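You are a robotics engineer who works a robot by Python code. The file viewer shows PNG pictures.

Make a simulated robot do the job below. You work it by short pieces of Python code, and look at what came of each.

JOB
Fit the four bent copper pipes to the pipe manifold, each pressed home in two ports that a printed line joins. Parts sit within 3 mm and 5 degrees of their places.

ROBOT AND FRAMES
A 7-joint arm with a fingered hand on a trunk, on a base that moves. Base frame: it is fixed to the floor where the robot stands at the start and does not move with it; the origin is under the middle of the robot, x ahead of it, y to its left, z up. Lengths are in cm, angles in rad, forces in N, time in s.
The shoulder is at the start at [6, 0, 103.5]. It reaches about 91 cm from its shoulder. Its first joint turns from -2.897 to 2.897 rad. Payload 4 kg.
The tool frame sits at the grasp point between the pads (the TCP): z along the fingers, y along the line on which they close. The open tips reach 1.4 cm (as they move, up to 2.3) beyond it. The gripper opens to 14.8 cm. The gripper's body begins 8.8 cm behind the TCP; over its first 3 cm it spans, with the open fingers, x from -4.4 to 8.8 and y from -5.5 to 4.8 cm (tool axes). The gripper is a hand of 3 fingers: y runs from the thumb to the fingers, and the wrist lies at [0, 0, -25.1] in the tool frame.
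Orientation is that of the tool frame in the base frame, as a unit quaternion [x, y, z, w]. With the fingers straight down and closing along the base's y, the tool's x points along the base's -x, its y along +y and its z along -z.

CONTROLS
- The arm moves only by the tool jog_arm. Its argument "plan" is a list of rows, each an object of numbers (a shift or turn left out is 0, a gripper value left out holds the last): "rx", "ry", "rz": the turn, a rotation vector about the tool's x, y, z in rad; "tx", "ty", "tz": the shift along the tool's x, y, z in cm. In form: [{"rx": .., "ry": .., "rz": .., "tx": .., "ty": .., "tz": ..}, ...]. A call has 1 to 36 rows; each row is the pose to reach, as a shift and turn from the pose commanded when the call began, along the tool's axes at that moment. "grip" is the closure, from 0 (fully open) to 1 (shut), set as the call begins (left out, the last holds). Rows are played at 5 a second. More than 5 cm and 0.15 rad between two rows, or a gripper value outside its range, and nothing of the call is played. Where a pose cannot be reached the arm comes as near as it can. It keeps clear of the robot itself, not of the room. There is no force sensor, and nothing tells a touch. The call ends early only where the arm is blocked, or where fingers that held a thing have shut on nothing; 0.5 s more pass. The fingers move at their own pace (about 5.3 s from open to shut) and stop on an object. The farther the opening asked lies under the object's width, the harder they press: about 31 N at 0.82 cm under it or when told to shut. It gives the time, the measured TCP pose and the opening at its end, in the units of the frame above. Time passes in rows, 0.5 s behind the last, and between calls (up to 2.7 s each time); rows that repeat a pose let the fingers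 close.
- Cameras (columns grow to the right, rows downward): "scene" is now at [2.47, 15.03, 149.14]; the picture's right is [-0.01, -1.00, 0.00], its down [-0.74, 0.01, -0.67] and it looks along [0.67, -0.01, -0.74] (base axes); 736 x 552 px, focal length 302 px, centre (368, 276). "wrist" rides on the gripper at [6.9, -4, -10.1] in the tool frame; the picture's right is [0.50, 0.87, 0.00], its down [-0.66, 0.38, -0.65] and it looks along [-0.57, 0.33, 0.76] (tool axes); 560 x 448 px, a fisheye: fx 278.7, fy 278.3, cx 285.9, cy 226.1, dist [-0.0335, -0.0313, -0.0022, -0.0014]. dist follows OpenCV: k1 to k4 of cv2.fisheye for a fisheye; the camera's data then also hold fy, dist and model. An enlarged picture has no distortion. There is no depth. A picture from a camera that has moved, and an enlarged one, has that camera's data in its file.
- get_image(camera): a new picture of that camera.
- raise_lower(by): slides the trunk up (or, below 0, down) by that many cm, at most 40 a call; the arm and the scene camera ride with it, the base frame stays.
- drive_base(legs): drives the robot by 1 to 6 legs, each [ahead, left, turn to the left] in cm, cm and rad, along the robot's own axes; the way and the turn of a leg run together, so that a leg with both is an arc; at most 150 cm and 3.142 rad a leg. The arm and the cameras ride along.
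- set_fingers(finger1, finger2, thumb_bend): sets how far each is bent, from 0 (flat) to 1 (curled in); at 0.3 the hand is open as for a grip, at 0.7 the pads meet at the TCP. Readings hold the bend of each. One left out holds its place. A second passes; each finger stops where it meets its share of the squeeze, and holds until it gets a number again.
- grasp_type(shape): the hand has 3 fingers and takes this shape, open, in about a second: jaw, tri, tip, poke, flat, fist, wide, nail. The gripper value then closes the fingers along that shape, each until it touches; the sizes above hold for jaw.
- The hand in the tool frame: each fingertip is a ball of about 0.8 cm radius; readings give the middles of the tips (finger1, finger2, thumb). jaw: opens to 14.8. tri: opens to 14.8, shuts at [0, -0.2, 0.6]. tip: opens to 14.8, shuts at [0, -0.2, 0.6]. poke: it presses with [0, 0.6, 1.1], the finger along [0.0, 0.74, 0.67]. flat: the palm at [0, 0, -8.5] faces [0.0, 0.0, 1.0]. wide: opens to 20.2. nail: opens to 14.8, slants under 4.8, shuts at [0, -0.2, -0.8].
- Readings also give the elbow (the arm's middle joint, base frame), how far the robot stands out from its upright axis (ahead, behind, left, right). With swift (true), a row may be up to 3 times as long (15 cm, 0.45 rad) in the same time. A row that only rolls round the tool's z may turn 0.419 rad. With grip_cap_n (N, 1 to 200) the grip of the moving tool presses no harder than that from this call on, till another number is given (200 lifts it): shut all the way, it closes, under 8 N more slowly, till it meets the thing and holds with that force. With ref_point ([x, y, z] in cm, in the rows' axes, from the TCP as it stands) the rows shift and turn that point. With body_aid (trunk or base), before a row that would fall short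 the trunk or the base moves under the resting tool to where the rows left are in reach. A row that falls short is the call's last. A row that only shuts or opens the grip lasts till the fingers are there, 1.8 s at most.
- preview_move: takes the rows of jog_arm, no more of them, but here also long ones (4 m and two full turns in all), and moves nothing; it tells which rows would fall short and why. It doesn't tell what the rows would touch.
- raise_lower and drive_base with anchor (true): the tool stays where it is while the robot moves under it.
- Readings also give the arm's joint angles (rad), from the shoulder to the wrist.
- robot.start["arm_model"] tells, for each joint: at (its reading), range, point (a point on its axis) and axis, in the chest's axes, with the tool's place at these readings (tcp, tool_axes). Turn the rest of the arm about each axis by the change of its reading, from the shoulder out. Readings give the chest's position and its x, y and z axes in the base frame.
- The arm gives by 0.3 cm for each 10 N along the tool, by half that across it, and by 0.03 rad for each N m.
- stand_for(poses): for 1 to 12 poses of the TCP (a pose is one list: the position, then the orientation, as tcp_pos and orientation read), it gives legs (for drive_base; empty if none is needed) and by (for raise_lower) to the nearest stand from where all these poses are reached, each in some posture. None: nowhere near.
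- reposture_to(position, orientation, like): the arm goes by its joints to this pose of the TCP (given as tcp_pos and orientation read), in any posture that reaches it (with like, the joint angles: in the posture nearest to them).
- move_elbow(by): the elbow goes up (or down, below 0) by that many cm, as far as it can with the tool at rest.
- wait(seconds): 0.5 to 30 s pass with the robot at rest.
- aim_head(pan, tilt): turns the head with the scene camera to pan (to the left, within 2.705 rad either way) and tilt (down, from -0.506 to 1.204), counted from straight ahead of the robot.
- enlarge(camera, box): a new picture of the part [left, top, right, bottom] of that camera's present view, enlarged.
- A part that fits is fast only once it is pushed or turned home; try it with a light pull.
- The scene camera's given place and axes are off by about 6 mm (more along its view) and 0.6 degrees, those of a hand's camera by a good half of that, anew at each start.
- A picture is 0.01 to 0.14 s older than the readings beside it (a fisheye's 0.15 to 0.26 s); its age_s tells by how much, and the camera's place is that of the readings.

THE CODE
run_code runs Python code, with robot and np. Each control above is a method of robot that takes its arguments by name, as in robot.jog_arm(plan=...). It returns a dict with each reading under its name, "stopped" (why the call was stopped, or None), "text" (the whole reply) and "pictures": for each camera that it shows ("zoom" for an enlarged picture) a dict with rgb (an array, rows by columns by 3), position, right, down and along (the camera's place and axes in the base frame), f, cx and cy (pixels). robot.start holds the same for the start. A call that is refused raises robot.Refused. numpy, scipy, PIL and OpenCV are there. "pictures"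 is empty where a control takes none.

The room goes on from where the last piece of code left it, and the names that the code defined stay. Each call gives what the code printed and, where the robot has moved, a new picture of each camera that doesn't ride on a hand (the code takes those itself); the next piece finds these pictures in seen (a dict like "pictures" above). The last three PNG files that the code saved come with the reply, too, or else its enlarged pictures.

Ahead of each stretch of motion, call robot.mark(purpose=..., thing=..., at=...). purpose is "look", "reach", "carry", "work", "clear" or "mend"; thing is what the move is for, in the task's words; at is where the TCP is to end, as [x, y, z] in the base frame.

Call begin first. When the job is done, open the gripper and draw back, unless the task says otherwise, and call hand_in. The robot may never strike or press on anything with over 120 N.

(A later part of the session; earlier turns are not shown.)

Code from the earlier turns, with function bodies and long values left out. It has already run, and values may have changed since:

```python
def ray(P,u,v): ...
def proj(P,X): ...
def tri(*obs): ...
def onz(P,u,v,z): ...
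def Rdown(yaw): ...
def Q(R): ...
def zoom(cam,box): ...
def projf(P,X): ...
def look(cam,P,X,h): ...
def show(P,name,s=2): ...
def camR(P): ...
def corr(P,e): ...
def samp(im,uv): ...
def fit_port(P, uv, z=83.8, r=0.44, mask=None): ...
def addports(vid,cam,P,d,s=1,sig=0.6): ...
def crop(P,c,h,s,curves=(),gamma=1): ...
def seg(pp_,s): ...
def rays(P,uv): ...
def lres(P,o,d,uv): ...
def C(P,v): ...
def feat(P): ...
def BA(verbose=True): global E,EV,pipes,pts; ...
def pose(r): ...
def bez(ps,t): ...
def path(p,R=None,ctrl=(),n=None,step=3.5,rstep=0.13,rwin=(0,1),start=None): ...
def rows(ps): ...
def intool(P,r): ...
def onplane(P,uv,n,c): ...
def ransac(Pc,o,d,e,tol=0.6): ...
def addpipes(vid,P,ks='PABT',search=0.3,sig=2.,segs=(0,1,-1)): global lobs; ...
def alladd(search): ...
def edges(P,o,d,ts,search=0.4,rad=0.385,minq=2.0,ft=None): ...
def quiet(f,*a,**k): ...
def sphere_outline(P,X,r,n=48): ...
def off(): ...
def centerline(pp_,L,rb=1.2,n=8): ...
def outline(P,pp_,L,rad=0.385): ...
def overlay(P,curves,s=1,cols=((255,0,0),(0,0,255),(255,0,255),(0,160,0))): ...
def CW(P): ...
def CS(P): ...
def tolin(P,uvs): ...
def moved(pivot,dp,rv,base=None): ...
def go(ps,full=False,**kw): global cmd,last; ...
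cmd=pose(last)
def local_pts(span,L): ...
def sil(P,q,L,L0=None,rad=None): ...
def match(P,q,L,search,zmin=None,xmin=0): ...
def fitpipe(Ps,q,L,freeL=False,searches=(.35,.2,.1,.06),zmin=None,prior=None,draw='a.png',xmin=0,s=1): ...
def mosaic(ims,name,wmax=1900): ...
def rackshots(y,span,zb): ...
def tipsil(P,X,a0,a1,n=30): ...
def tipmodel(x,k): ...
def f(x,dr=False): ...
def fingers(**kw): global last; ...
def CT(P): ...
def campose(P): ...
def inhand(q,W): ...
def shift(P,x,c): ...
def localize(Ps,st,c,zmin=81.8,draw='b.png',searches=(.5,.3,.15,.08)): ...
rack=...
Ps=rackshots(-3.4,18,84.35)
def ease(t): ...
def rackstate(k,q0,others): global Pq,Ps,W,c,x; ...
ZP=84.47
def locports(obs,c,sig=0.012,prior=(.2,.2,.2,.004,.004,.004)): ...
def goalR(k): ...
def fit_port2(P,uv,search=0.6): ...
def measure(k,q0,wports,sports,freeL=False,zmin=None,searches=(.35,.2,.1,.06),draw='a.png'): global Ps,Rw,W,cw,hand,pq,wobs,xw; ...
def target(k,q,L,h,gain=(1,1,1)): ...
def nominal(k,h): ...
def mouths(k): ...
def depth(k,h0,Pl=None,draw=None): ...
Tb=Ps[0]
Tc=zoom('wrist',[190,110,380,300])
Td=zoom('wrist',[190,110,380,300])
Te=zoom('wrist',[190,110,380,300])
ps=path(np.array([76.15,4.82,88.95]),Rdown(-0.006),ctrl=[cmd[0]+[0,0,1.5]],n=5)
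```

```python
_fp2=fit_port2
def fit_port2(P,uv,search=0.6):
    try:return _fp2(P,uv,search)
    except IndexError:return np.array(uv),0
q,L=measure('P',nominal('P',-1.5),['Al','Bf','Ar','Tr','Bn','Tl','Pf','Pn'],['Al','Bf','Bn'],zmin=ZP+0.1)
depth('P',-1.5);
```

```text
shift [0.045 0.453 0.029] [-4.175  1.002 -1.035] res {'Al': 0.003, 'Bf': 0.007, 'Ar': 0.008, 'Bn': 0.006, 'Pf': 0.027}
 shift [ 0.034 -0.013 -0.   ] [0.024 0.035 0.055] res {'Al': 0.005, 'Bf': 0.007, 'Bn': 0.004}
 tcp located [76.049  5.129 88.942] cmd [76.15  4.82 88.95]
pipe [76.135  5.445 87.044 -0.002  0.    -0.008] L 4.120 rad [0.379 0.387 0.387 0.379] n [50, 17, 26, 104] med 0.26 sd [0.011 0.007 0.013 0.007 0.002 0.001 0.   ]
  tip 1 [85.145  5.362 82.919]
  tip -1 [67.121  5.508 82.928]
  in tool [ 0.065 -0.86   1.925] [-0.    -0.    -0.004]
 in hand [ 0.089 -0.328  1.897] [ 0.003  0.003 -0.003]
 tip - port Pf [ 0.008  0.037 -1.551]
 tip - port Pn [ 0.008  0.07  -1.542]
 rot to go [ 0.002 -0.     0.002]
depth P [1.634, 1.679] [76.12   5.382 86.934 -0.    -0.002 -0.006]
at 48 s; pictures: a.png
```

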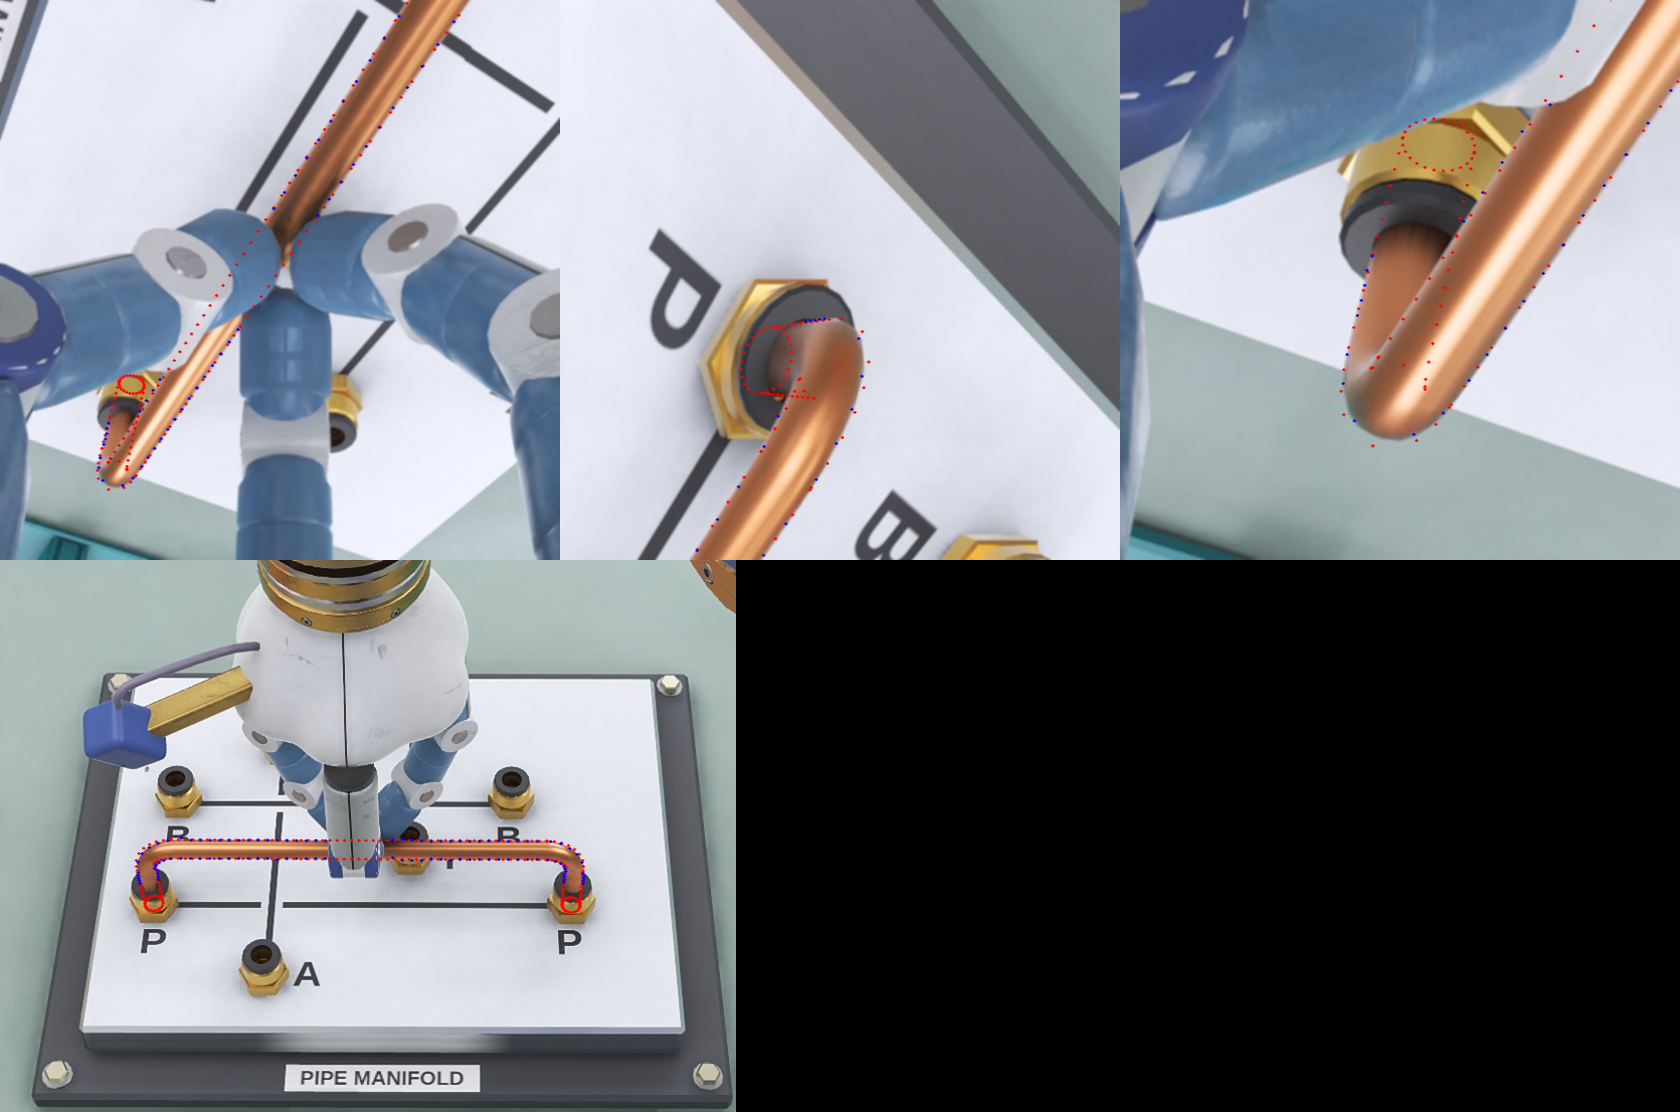

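```python
ps=path(cmd[0]+[0.06,0.07,-1.3],ctrl=[cmd[0]+[0.06,0.07,-0.3]],n=5)
r=go(ps+ps[-1:])
q,L=measure('P',nominal('P',-1.6),['Al','Bf','Ar','Bn','Pf'],['Al','Bf','Bn'],zmin=ZP+0.1)
depth('P',-1.6);
```

```text
t 49.8 tcp [76.16  4.72 88.01] err [-0.05 -0.17  0.36] rot err [-0.008  0.    -0.004] gap 0.67 [[0.82, 0.68, 0.6], [-0.81, 0.57, 0.6], [0.1, -1.56, 0.77]] [0.69, 0.69, 0.68]
 shift [-0.06   0.488  0.117] [-5.807  0.939 -0.197] res {'Al': 0.005, 'Bf': 0.007, 'Ar': 0.009, 'Bn': 0.006, 'Pf': 0.031}
 shift [ 0.015 -0.005 -0.007] [0.033 0.014 0.033] res {'Al': 0.006, 'Bf': 0.005, 'Bn': 0.003}
 tcp located [76.142  5.023 88.163] cmd [76.21  4.89 87.65]
pipe [76.147  5.403 86.932 -0.007  0.001 -0.007] L 4.120 rad [0.375 0.388 0.388 0.375] n [60, 14, 27, 102] med 0.18 sd [0.015 0.006 0.012 0.008 0.002 0.001 0.   ]
  tip 1 [85.154  5.307 82.8  ]
  tip -1 [67.13   5.442 82.824]
  in tool [-0.019 -0.692  1.073] [ 0.001 -0.001 -0.003]
 in hand [ 0.003 -0.394  1.227] [ 0.005 -0.    -0.004]
 tip - port Pf [ 0.017 -0.018 -1.67 ]
 tip - port Pn [ 0.017  0.004 -1.645]
 rot to go [ 0.007 -0.001  0.001]
depth P [1.685, 1.691] [76.149  5.381 86.902  0.    -0.    -0.006]
at 50 s; pictures: scene, a.png
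```

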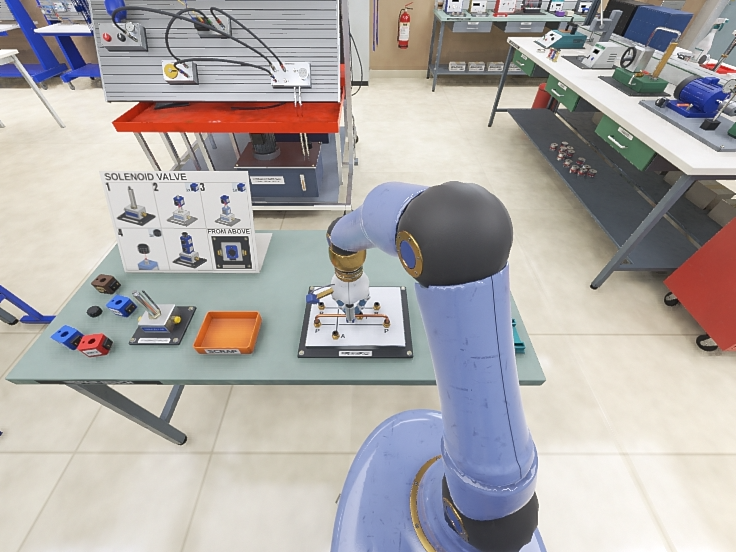

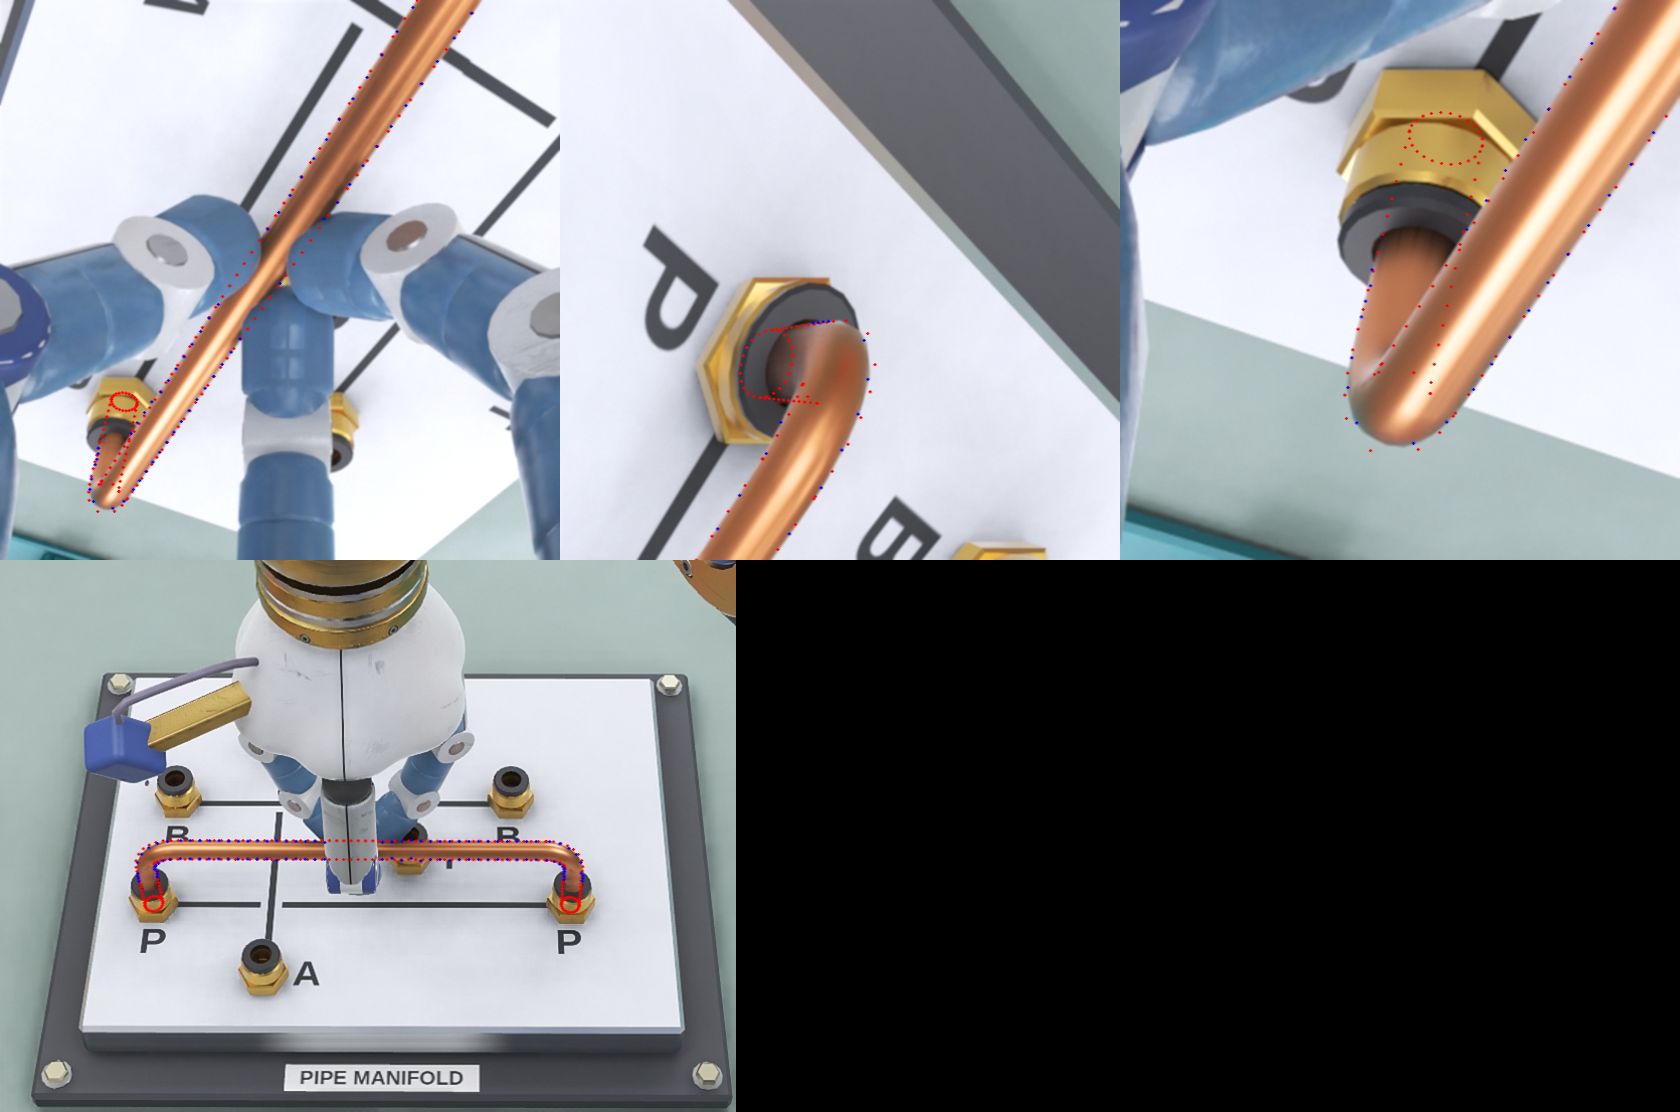

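```python
robot.mark(purpose='work',thing='light pull on the pipe in the P ports',at=[76.2,4.9,88.1])
fingers(finger1=0.668,finger2=0.668,thumb_bend=0.668)
depth('P',-1.68);Ta=zoom('wrist',[190,110,380,300])
q,L=measure('P',nominal('P',-1.68),['Al','Bf','Ar','Bn'],['Al','Bf','Bn'],zmin=ZP+0.1,draw=None)
mosaic([Ta['rgb']],'a.png')
```

```text
t 50.8 None tcp [76.24, 4.73, 87.67] gap 1.95 [[2.02, 0.92, 0.49], [-1.78, 0.62, 0.91], [0.01, -1.93, 0.89]] [0.63, 0.63, 0.66] fingers
depth P [1.697, 1.711] [76.138  5.381 86.886  0.    -0.001 -0.006]
 shift [ 0.058  0.421 -0.101] [-6.429  4.707 -2.692] res {'Al': 0.011, 'Bf': 0.009, 'Bn': 0.006}
 shift [ 0.038 -0.     0.011] [0.019 0.02  0.119] res {'Al': 0.008, 'Bf': 0.016, 'Bn': 0.004}
 tcp located [76.199  5.204 87.629] cmd [76.21  4.89 87.65]
pipe [76.15   5.425 86.96  -0.01   0.002 -0.008] L 4.120 rad [0.374 0.388 0.387 0.374] n [71, 14, 28, 102] med 0.21 sd [0.016 0.007 0.013 0.007 0.002 0.001 0.   ]
  tip 1 [85.155  5.312 82.826]
  tip -1 [67.131  5.459 82.855]
  in tool [-0.099 -0.694  0.71 ] [-0.01  -0.002 -0.004]
 in hand [-0.049 -0.226  0.667] [-0.001  0.003 -0.003]
 tip - port Pf [ 0.018 -0.013 -1.644]
 tip - port Pn [ 0.018  0.021 -1.614]
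 rot to go [ 0.01  -0.002  0.002]
at 51 s; pictures: scene, a.png
```

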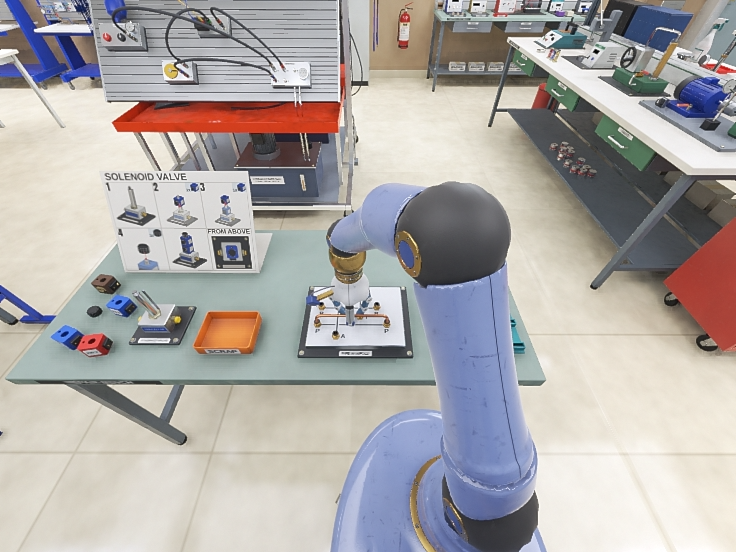

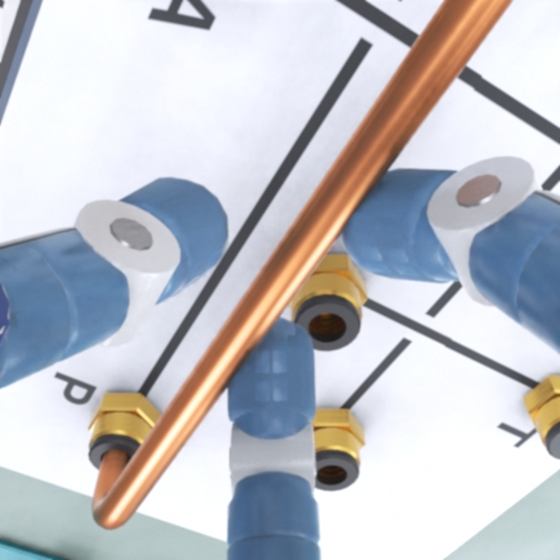

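```python
r=go([cmd,cmd],grip_cap_n=8)
Ta=zoom('wrist',[190,110,380,300]);depth('P',-1.68)
ps=path(cmd[0]+[0,0,0.4],n=3)
r=go(ps)
depth('P',-1.55,draw='b.png')
Te=zoom('wrist',[190,110,380,300]);mosaic([Ta['rgb'],Te['rgb'],(Ta['rgb']//2+Te['rgb']//2)],'a.png')
```

```text
t 51.2 tcp [76.24  4.72 87.66] err [ 0.03 -0.17  0.01] rot err [-0.     0.    -0.006] gap 1.87 [[1.82, 0.97, 0.52], [-1.78, 0.62, 0.91], [0.0, -1.91, 0.82]] [0.63, 0.63, 0.66]
depth P [1.7, 1.715] [76.141  5.381 86.883 -0.    -0.001 -0.006]
t 52.2 tcp [76.2   4.82 87.99] err [-0.01 -0.07 -0.06] rot err [-0.     0.    -0.006] gap 1.86 [[1.99, 0.89, 0.64], [-1.76, 0.83, 0.95], [0.0, -1.91, 0.82]] [0.63, 0.62, 0.66]
depth P [1.705, 1.726] [76.144  5.381 86.875 -0.    -0.001 -0.006]
at 52 s; pictures: scene, b.png, a.png
```

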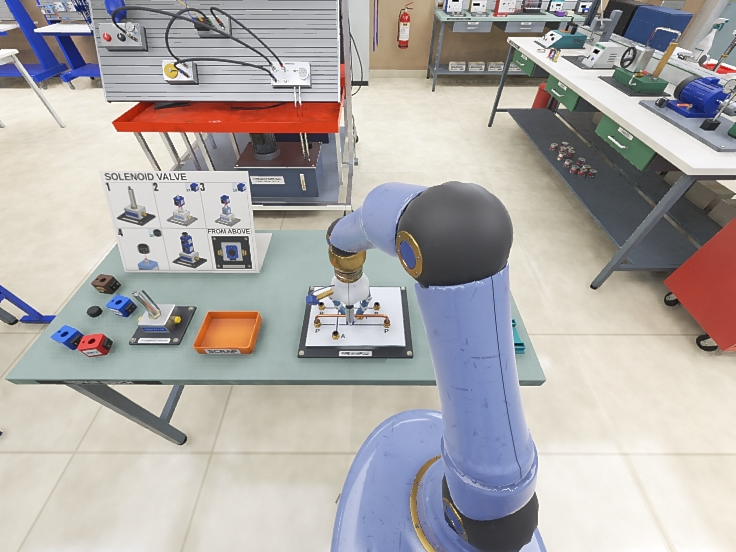

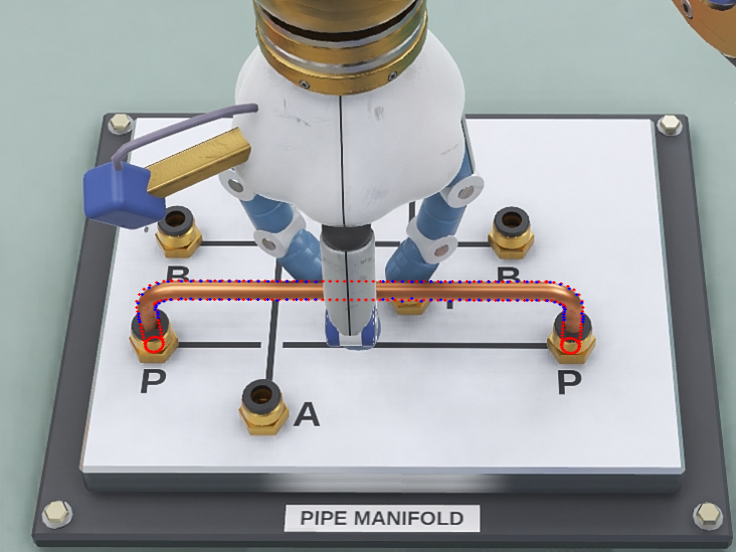

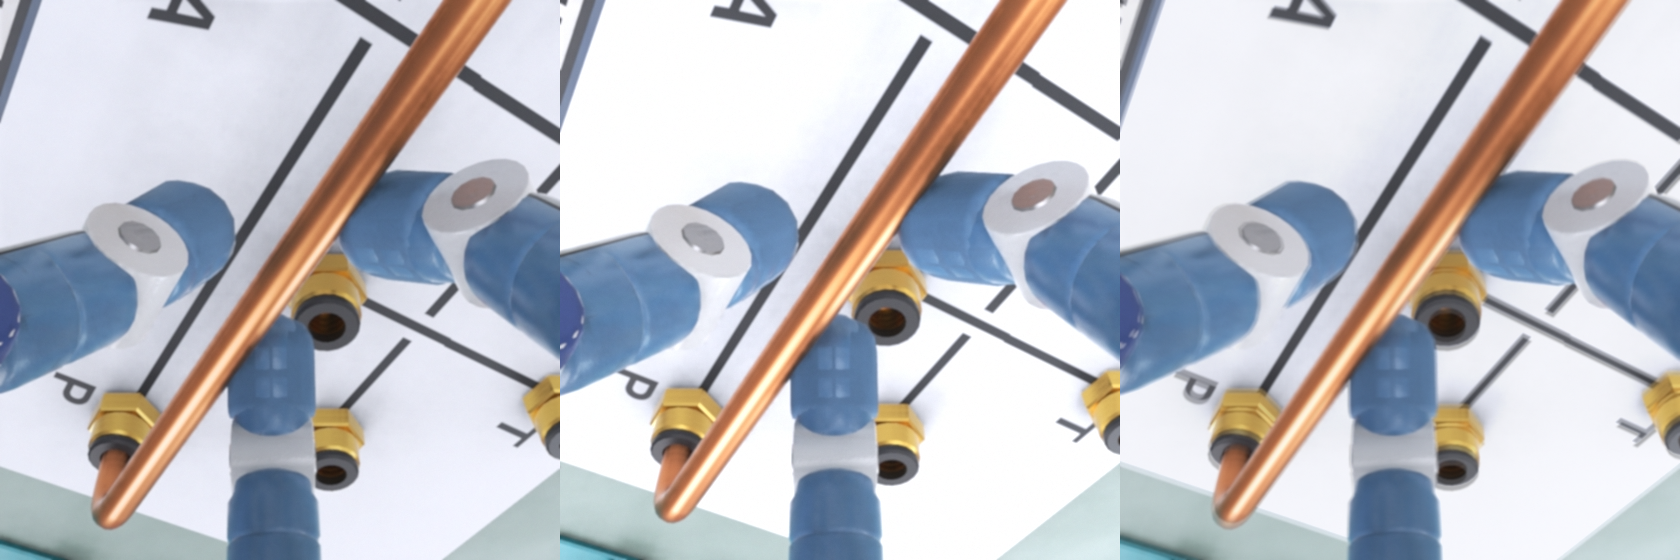

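```python
ps=path(cmd[0]+[0,-0.08,-0.4],n=2)
r=go(ps+ps[-1:]*3,grip=1.0,grip_cap_n=8)
Ta=zoom('wrist',[190,110,380,300]);depth('P',-1.68)
mosaic([Ta['rgb']],'a.png')
```

```text
t 53.7 tcp [76.14  4.73 87.73] err [-0.07 -0.08  0.08] rot err [-0.     0.    -0.006] gap 0.25 [[0.86, 0.71, 0.65], [-0.79, 0.73, 0.81], [-0.03, -1.32, 0.67]] [0.68, 0.68, 0.68]
depth P [1.699, 1.717] [76.139  5.381 86.882 -0.    -0.001 -0.006]
at 54 s; pictures: scene, a.png
```

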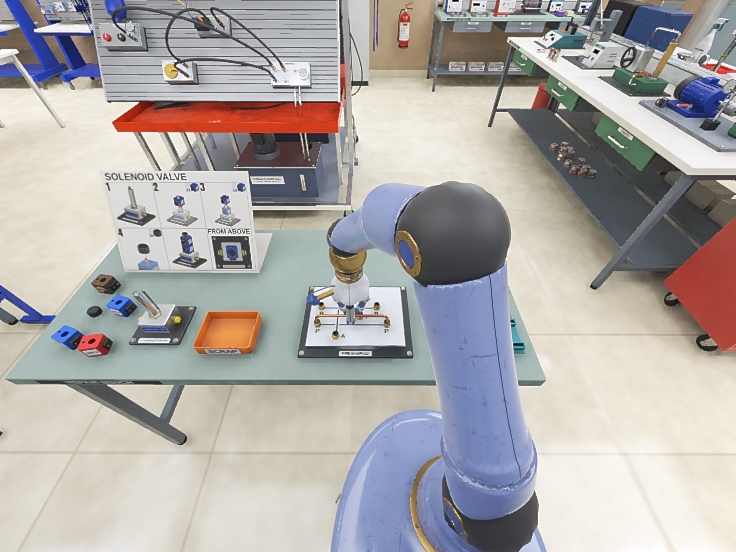

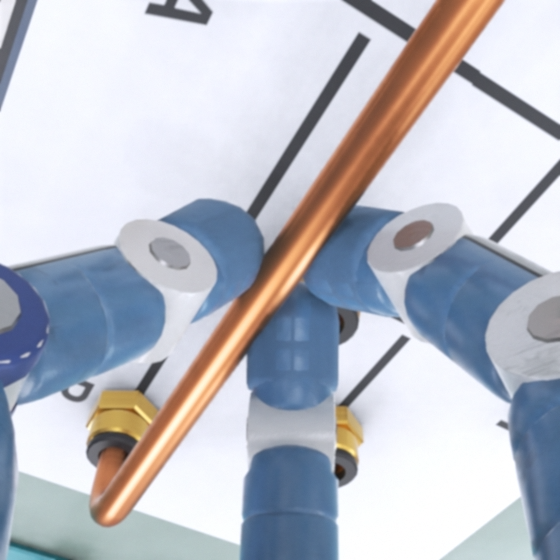

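```python
ps=path(cmd[0]+[0,0,0.33],n=2)
r=go(ps+ps[-1:])
depth('P',-1.55,draw='b.png')
Te=zoom('wrist',[190,110,380,300]);mosaic([Ta['rgb'],Te['rgb'],(Ta['rgb']//2+Te['rgb']//2)],'a.png')
```

```text
t 54.4 tcp [76.13  4.75 87.72] err [-0.08 -0.06 -0.26] rot err [ 0.002  0.002 -0.006] gap 0.2 [[0.7, 0.68, 0.58], [-0.53, 0.6, 0.74], [0.0, -1.14, 0.61]] [0.69, 0.69, 0.68]
depth P [1.707, 1.743] [76.127  5.382 86.865  0.    -0.002 -0.006]
at 54 s; pictures: scene, b.png, a.png
```

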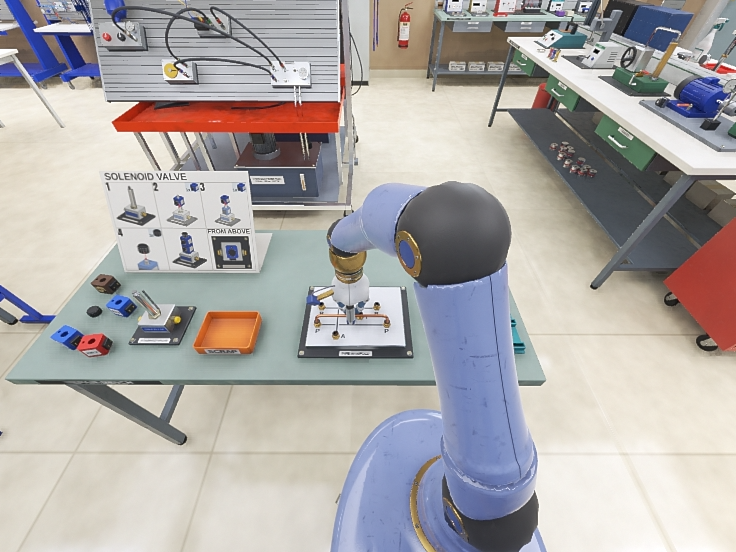

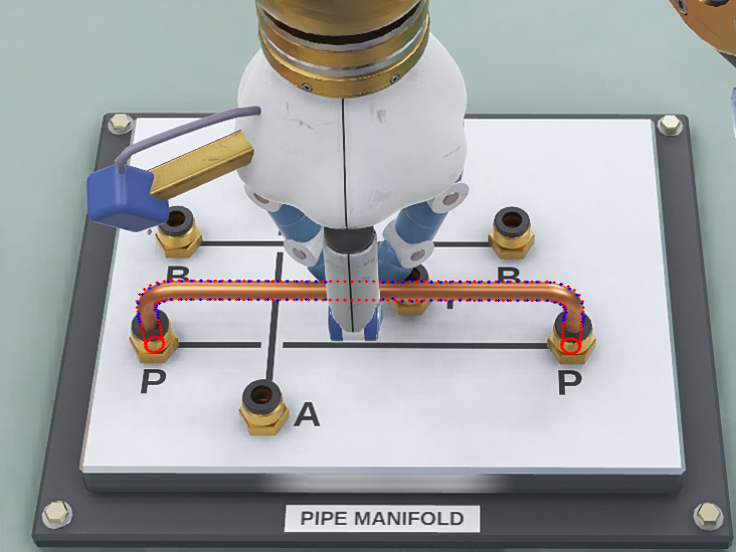

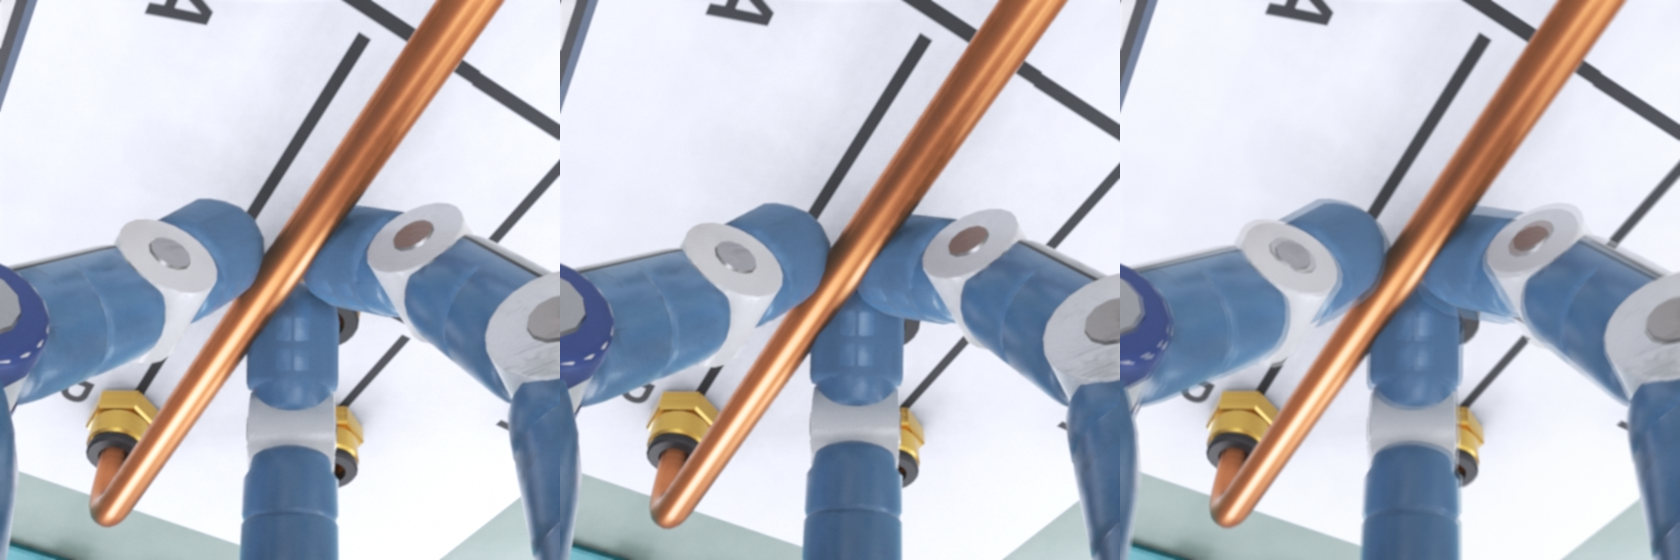

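```python
robot.mark(purpose='clear',thing='pipe in the P ports',at=[76.2,4.8,88.0])
r=go([cmd],grip=0.68)
depth('P',-1.68)
robot.mark(purpose='reach',thing='12 cm bent copper pipe (line A)',at=[43.12,10.68,86.83])
tgt=np.array([43.14,10.68,86.83])
ps=path(tgt,Rdown(-0.006),ctrl=[cmd[0]+[0,0,5],[70,6,94],[45,10.68,94],[43.14,10.68,93],[43.14,10.68,90.5]],n=20)
print(np.array([p for p,R in ps]))
r=go(ps+ps[-1:],grip_cap_n=10)
W=robot.get_image(camera='wrist')['pictures']['wrist'];show(W,'b.png')
q9=rackstate('A',rack['A'],'TB')
```

```text
t 55.5 tcp [76.16  4.76 87.95] err [-0.05 -0.05 -0.03] rot err [-0.     0.    -0.006] gap 4.83 [[2.77, 1.57, 0.58], [-2.83, 1.58, 0.58], [0.01, -3.22, 0.65]] [0.57, 0.57, 0.57]
depth P [1.671, 1.688] [76.137  5.381 86.91  -0.    -0.001 -0.006]
[[76.19   4.814 88.397]
 [76.088  4.833 88.952]
 [75.822  4.884 89.592]
 [75.288  4.985 90.269]
 [74.381  5.156 90.938]
 [73.007  5.414 91.562]
 [71.117  5.767 92.11 ]
 [68.711  6.213 92.562]
 [65.859  6.738 92.904]
 [62.686  7.318 93.131]
 [59.364  7.92  93.238]
 [56.081  8.508 93.227]
 [53.019  9.049 93.1  ]
 [50.323  9.518 92.863]
 [48.086  9.9   92.524]
 [46.344 10.191 92.093]
 [45.076 10.396 91.582]
 [44.22  10.53  91.009]
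 [43.687 10.609 90.391]
 [43.388 10.651 89.752]
 [43.237 10.67  89.116]
 [43.172 10.677 88.511]
 [43.148 10.679 87.962]
 [43.141 10.68  87.496]
 [43.14  10.68  87.137]
 [43.14  10.68  86.909]
 [43.14  10.68  86.83 ]]
t 61.2 tcp [43.03 10.74 86.92] err [-0.11  0.06  0.09] rot err [ 0.     0.    -0.006] gap 4.78 [[2.73, 1.52, 0.58], [-2.83, 1.58, 0.58], [0.01, -3.22, 0.65]] [0.57, 0.57, 0.57]
cam shift [-0.096  0.151 -0.002] [-6.316 -1.359  0.7  ] med 0.7072815228779661
tcp by cam [43.069 10.613 86.927] located [42.973 10.764 86.925]
pipe [43.111 10.667 86.146 -0.007 -0.006 -0.004] L 5.920 rad [0.379 0.402 0.391 0.381] n [78, 38, 44, 77] med 0.2 sd [0.007 0.009 0.02  0.004 0.003 0.001 0.   ]
  tip 1 [49.149 10.603 80.261]
  tip -1 [37.139 10.651 80.192]
  in tool [0.082 0.072 0.774] [-0.007  0.006 -0.008]
pipe - tcp [ 0.137 -0.097 -0.779]
at 61 s; pictures: scene, b.png, a.png
```

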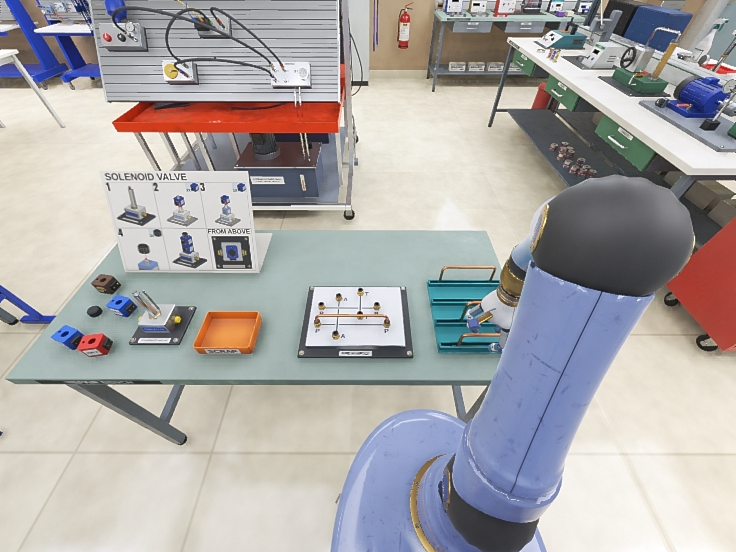

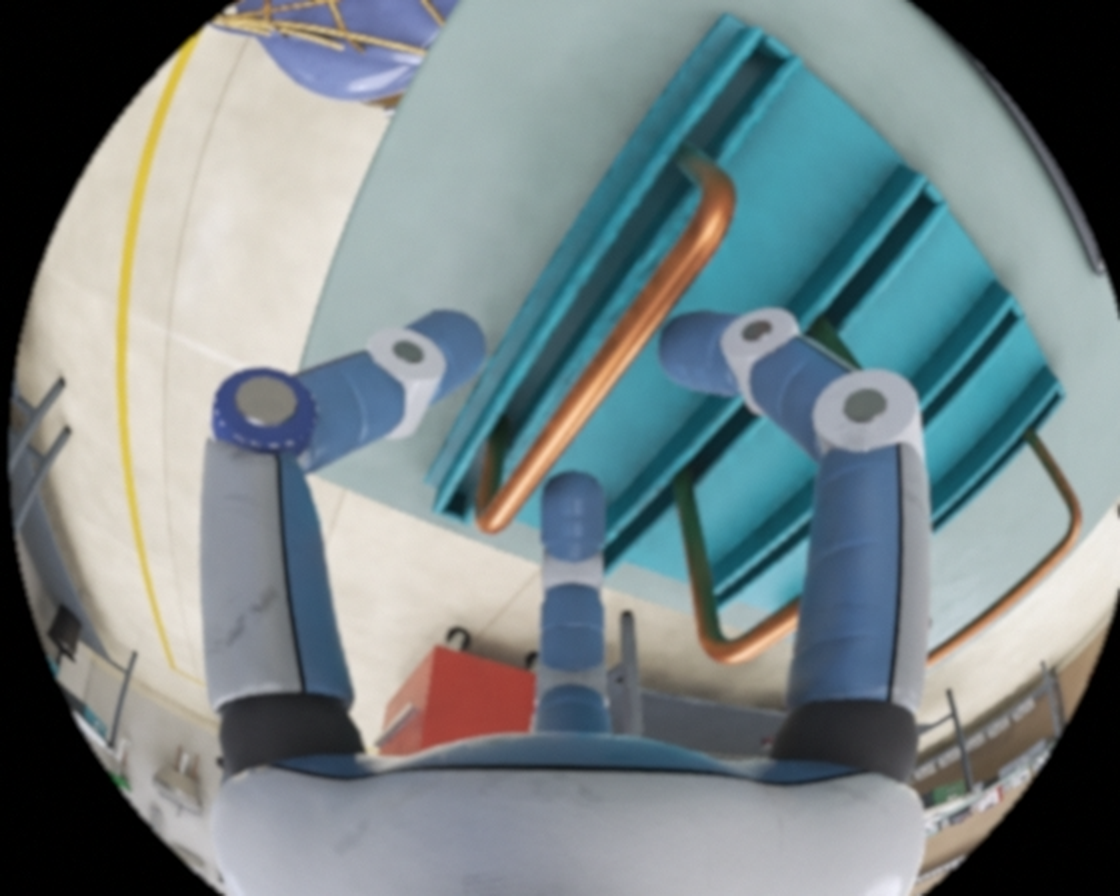

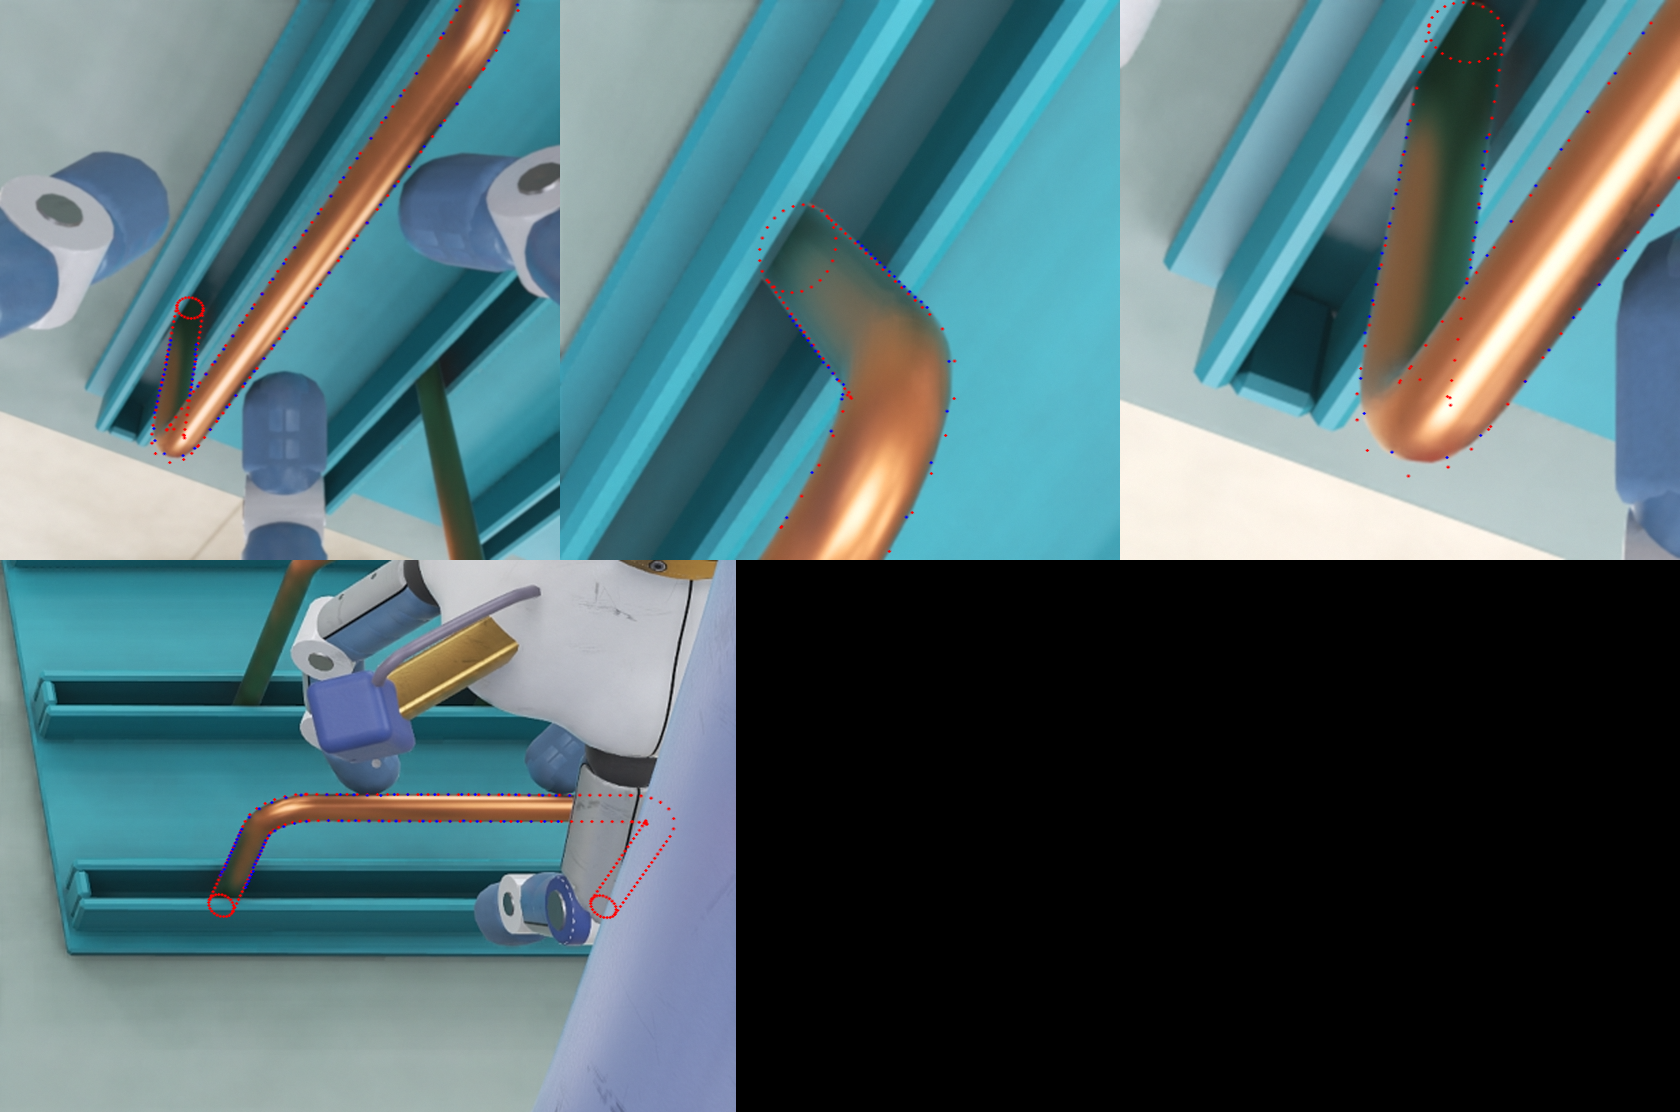

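```python
r=go([(cmd[0]+[0.04,0,-0.1],cmd[1])],grip=0.73)
fingers(finger1=0.615,finger2=0.615,thumb_bend=0.705)
T2=zoom('wrist',[190,110,380,300]);mosaic([Ps[0]['rgb'],T2['rgb']],'a.png')
```

```text
t 61.9 tcp [43.17 10.58 86.78] err [-0.01 -0.1   0.05] rot err [ 0.     0.    -0.006] gap 4.24 [[2.37, 1.37, 0.68], [-2.54, 1.39, 0.51], [-0.02, -2.85, 0.54]] [0.59, 0.59, 0.58]
t 63.2 None tcp [43.17, 10.57, 86.78] gap 1.62 [[2.03, 1.23, 0.54], [-2.14, 1.29, 0.63], [-0.01, -0.97, 0.57]] [0.61, 0.61, 0.7] fingers
at 63 s; pictures: scene, a.png
```

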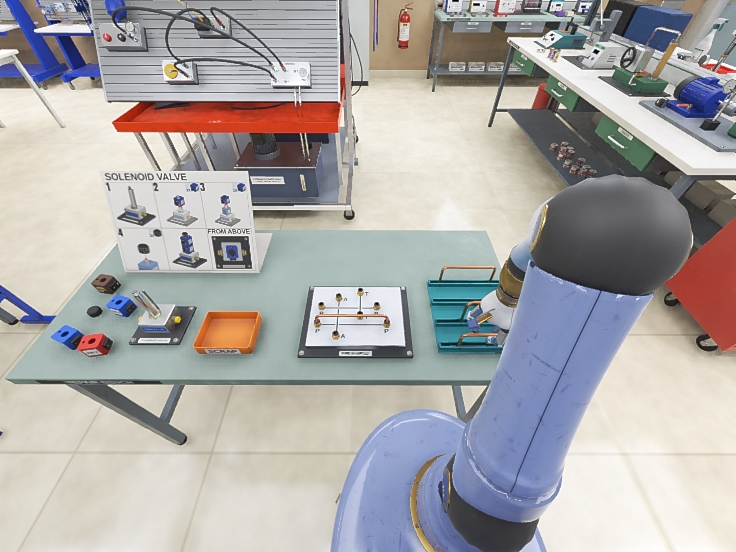

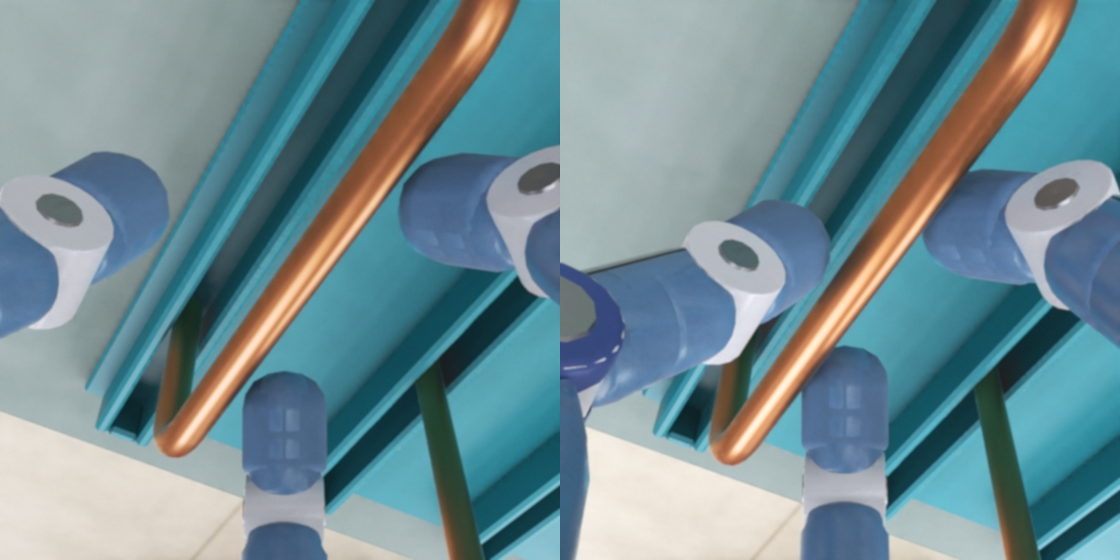

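```python
robot.mark(purpose='carry',thing='12 cm bent copper pipe (line A)',at=[80.2,2.5,89.8])
r=go([cmd,cmd]+path(cmd[0]+[0,0,0.9],n=3))
T3=zoom('wrist',[190,110,380,300]);mosaic([T2['rgb'],T3['rgb'],Tb['rgb']//2+T3['rgb']//2],'a.png')
```

```text
t 64.6 tcp [43.11 10.62 87.7 ] err [-0.07 -0.06  0.07] rot err [ 0.     0.    -0.006] gap 1.45 [[2.16, 1.0, 0.45], [-2.18, 1.12, 0.49], [-0.01, -1.01, 0.75]] [0.62, 0.62, 0.7]
at 65 s; pictures: scene, a.png
```

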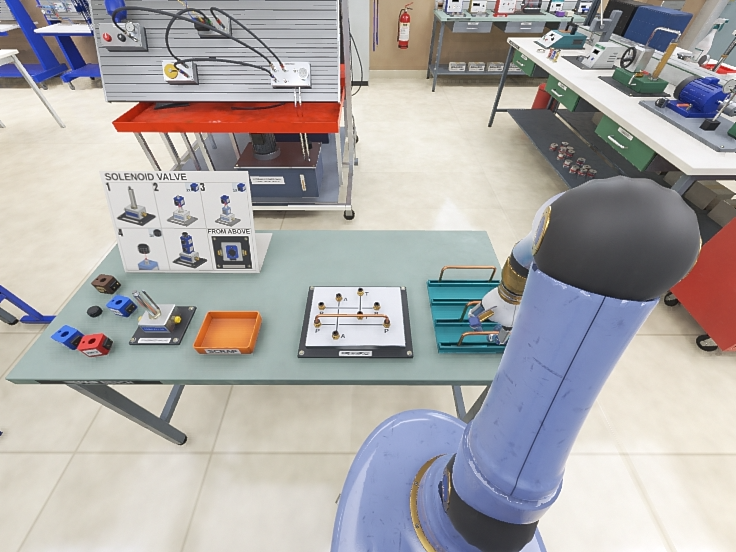

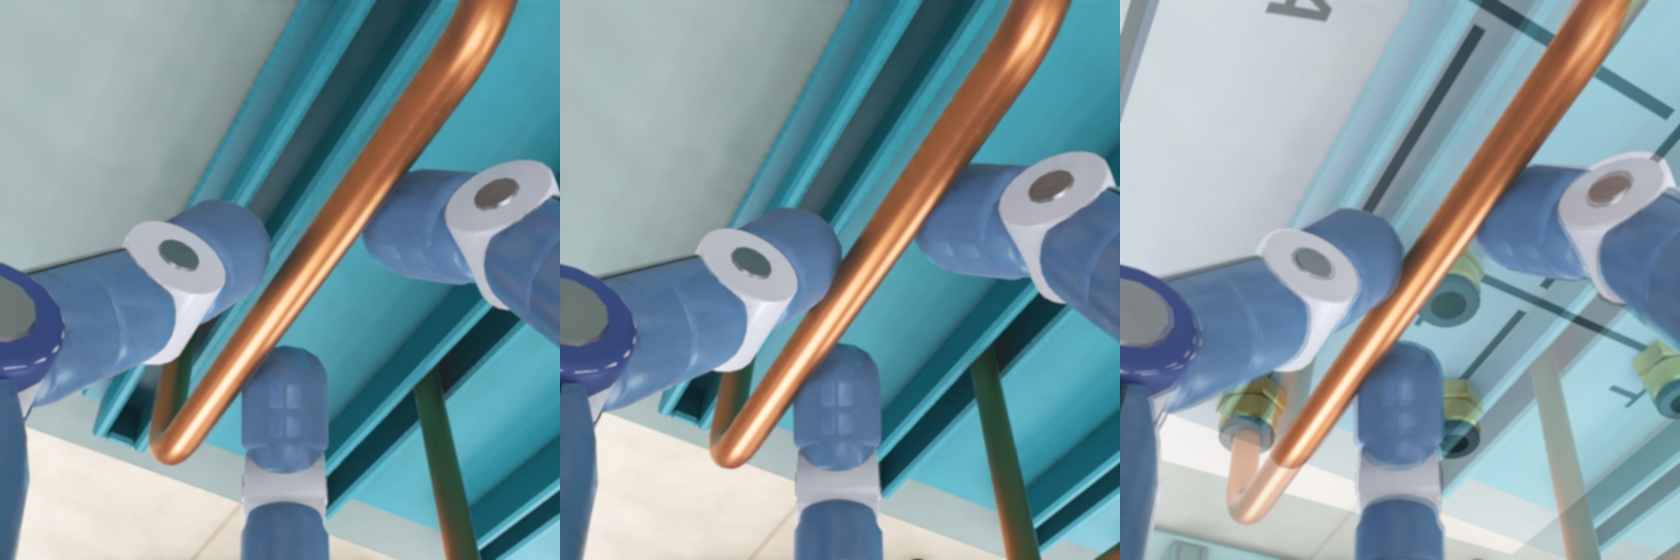

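```python
tgt=np.array([80.13,2.5,91.8])
ps=path(tgt,Rdown(-np.pi/2-0.006),ctrl=[[43.18,10.68,96],[50,10.68,96],[66,3.5,96],[80.13,2.5,97]],n=22,rwin=(0.22,0.85),rstep=0.14)
for p_,R_ in ps[::2]:print(p_,p_+R_@[6,0,6.7],p_+R_@[-6,0,6.7])
print(len(ps),robot.preview_move(plan=rows(ps))['text'])
r=go(ps+ps[-1:])
W=robot.get_image(camera='wrist')['pictures']['wrist'];show(W,'b.png')
xw=np.array([0,0.4,0.05,0,0,0]);RB=1.6
q,L=measure('A',nominal('A',0.7),['Al','Bf','Ar','Tr','Bn','Tl'],['Bn','Tl','Tr'],freeL=True)
mosaic(pq,'c.png')
```

```text
[43.195 10.68  88.239] [49.195 10.644 81.539] [37.196 10.716 81.539]
[43.464 10.663 89.985] [49.464 10.627 83.285] [37.464 10.699 83.285]
[44.447 10.538 91.933] [50.447 10.502 85.233] [38.447 10.574 85.233]
[46.629 10.126 93.615] [52.629 10.066 86.915] [40.63  10.185 86.915]
[50.314  9.263 94.813] [56.116  7.735 88.113] [44.512 10.792 88.113]
[55.437  7.939 95.522] [60.632  4.937 88.822] [50.242 10.941 88.822]
[61.499  6.349 95.827] [65.689  2.055 89.127] [57.309 10.643 89.127]
[67.668  4.82  95.79 ] [70.566 -0.434 89.09 ] [64.771 10.074 89.09 ]
[73.033  3.64  95.408] [74.522 -2.172 88.708] [71.544  9.452 88.708]
[76.918  2.926 94.669] [77.07  -3.072 87.969] [76.767  8.924 87.969]
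[79.124  2.607 93.651] [79.088 -3.393 86.951] [79.16   8.607 86.951]
[79.978  2.513 92.6  ] [79.942 -3.487 85.9  ] [80.014  8.513 85.9  ]
[80.128  2.5   91.9  ] [80.092 -3.5   85.2  ] [80.164  8.5   85.2  ]
26 every row is in reach
fingertips at the last pose, as now bent (base frame): [[79.1, 0.2, 91.3], [79.0, 4.5, 91.3], [81.1, 2.4, 91.1]]
t 70.1 tcp [80.22  2.29 91.66] err [ 0.09 -0.21 -0.14] rot err [0.001 0.001 0.   ] gap 1.44 [[2.16, 1.0, 0.45], [-2.18, 1.12, 0.49], [-0.01, -1.01, 0.75]] [0.62, 0.62, 0.7]
 shift [-0.045  0.336  0.088] [ 7.398  2.887 -2.362] res {'Bf': 0.005, 'Ar': 0.02, 'Tr': 0.017, 'Bn': 0.006}
 shift [ 0.043 -0.009  0.007] [0.01  0.034 0.076] res {'Bn': 0.013, 'Tl': 0.004, 'Tr': 0.007}
 tcp located [79.999  2.777 91.887] cmd [80.13  2.5  91.8 ]
pipe [80.035  2.601 91.34   0.02   0.025 -1.557] L 6.906 rad [0.376 0.377 0.391 0.366] n [48, 48, 19, 55] med 0.53 sd [0.006 0.012 0.017 0.003 0.003 0.001 0.037]
  tip 1 [80.098 -3.211 84.265]
  tip -1 [79.93   8.807 84.608]
  in tool [-0.31   0.186  0.321] [-0.002 -0.027 -0.02 ]
 in hand [ 0.181 -0.039  0.546] [ 0.    -0.02  -0.019]
 tip - port Ar [ 0.019 -0.051 -0.205]
 tip - port Al [-0.224 -0.057  0.138]
 rot to go [-0.029 -0.003 -0.02 ]
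at 70 s; pictures: scene, b.png, a.png, c.png
```

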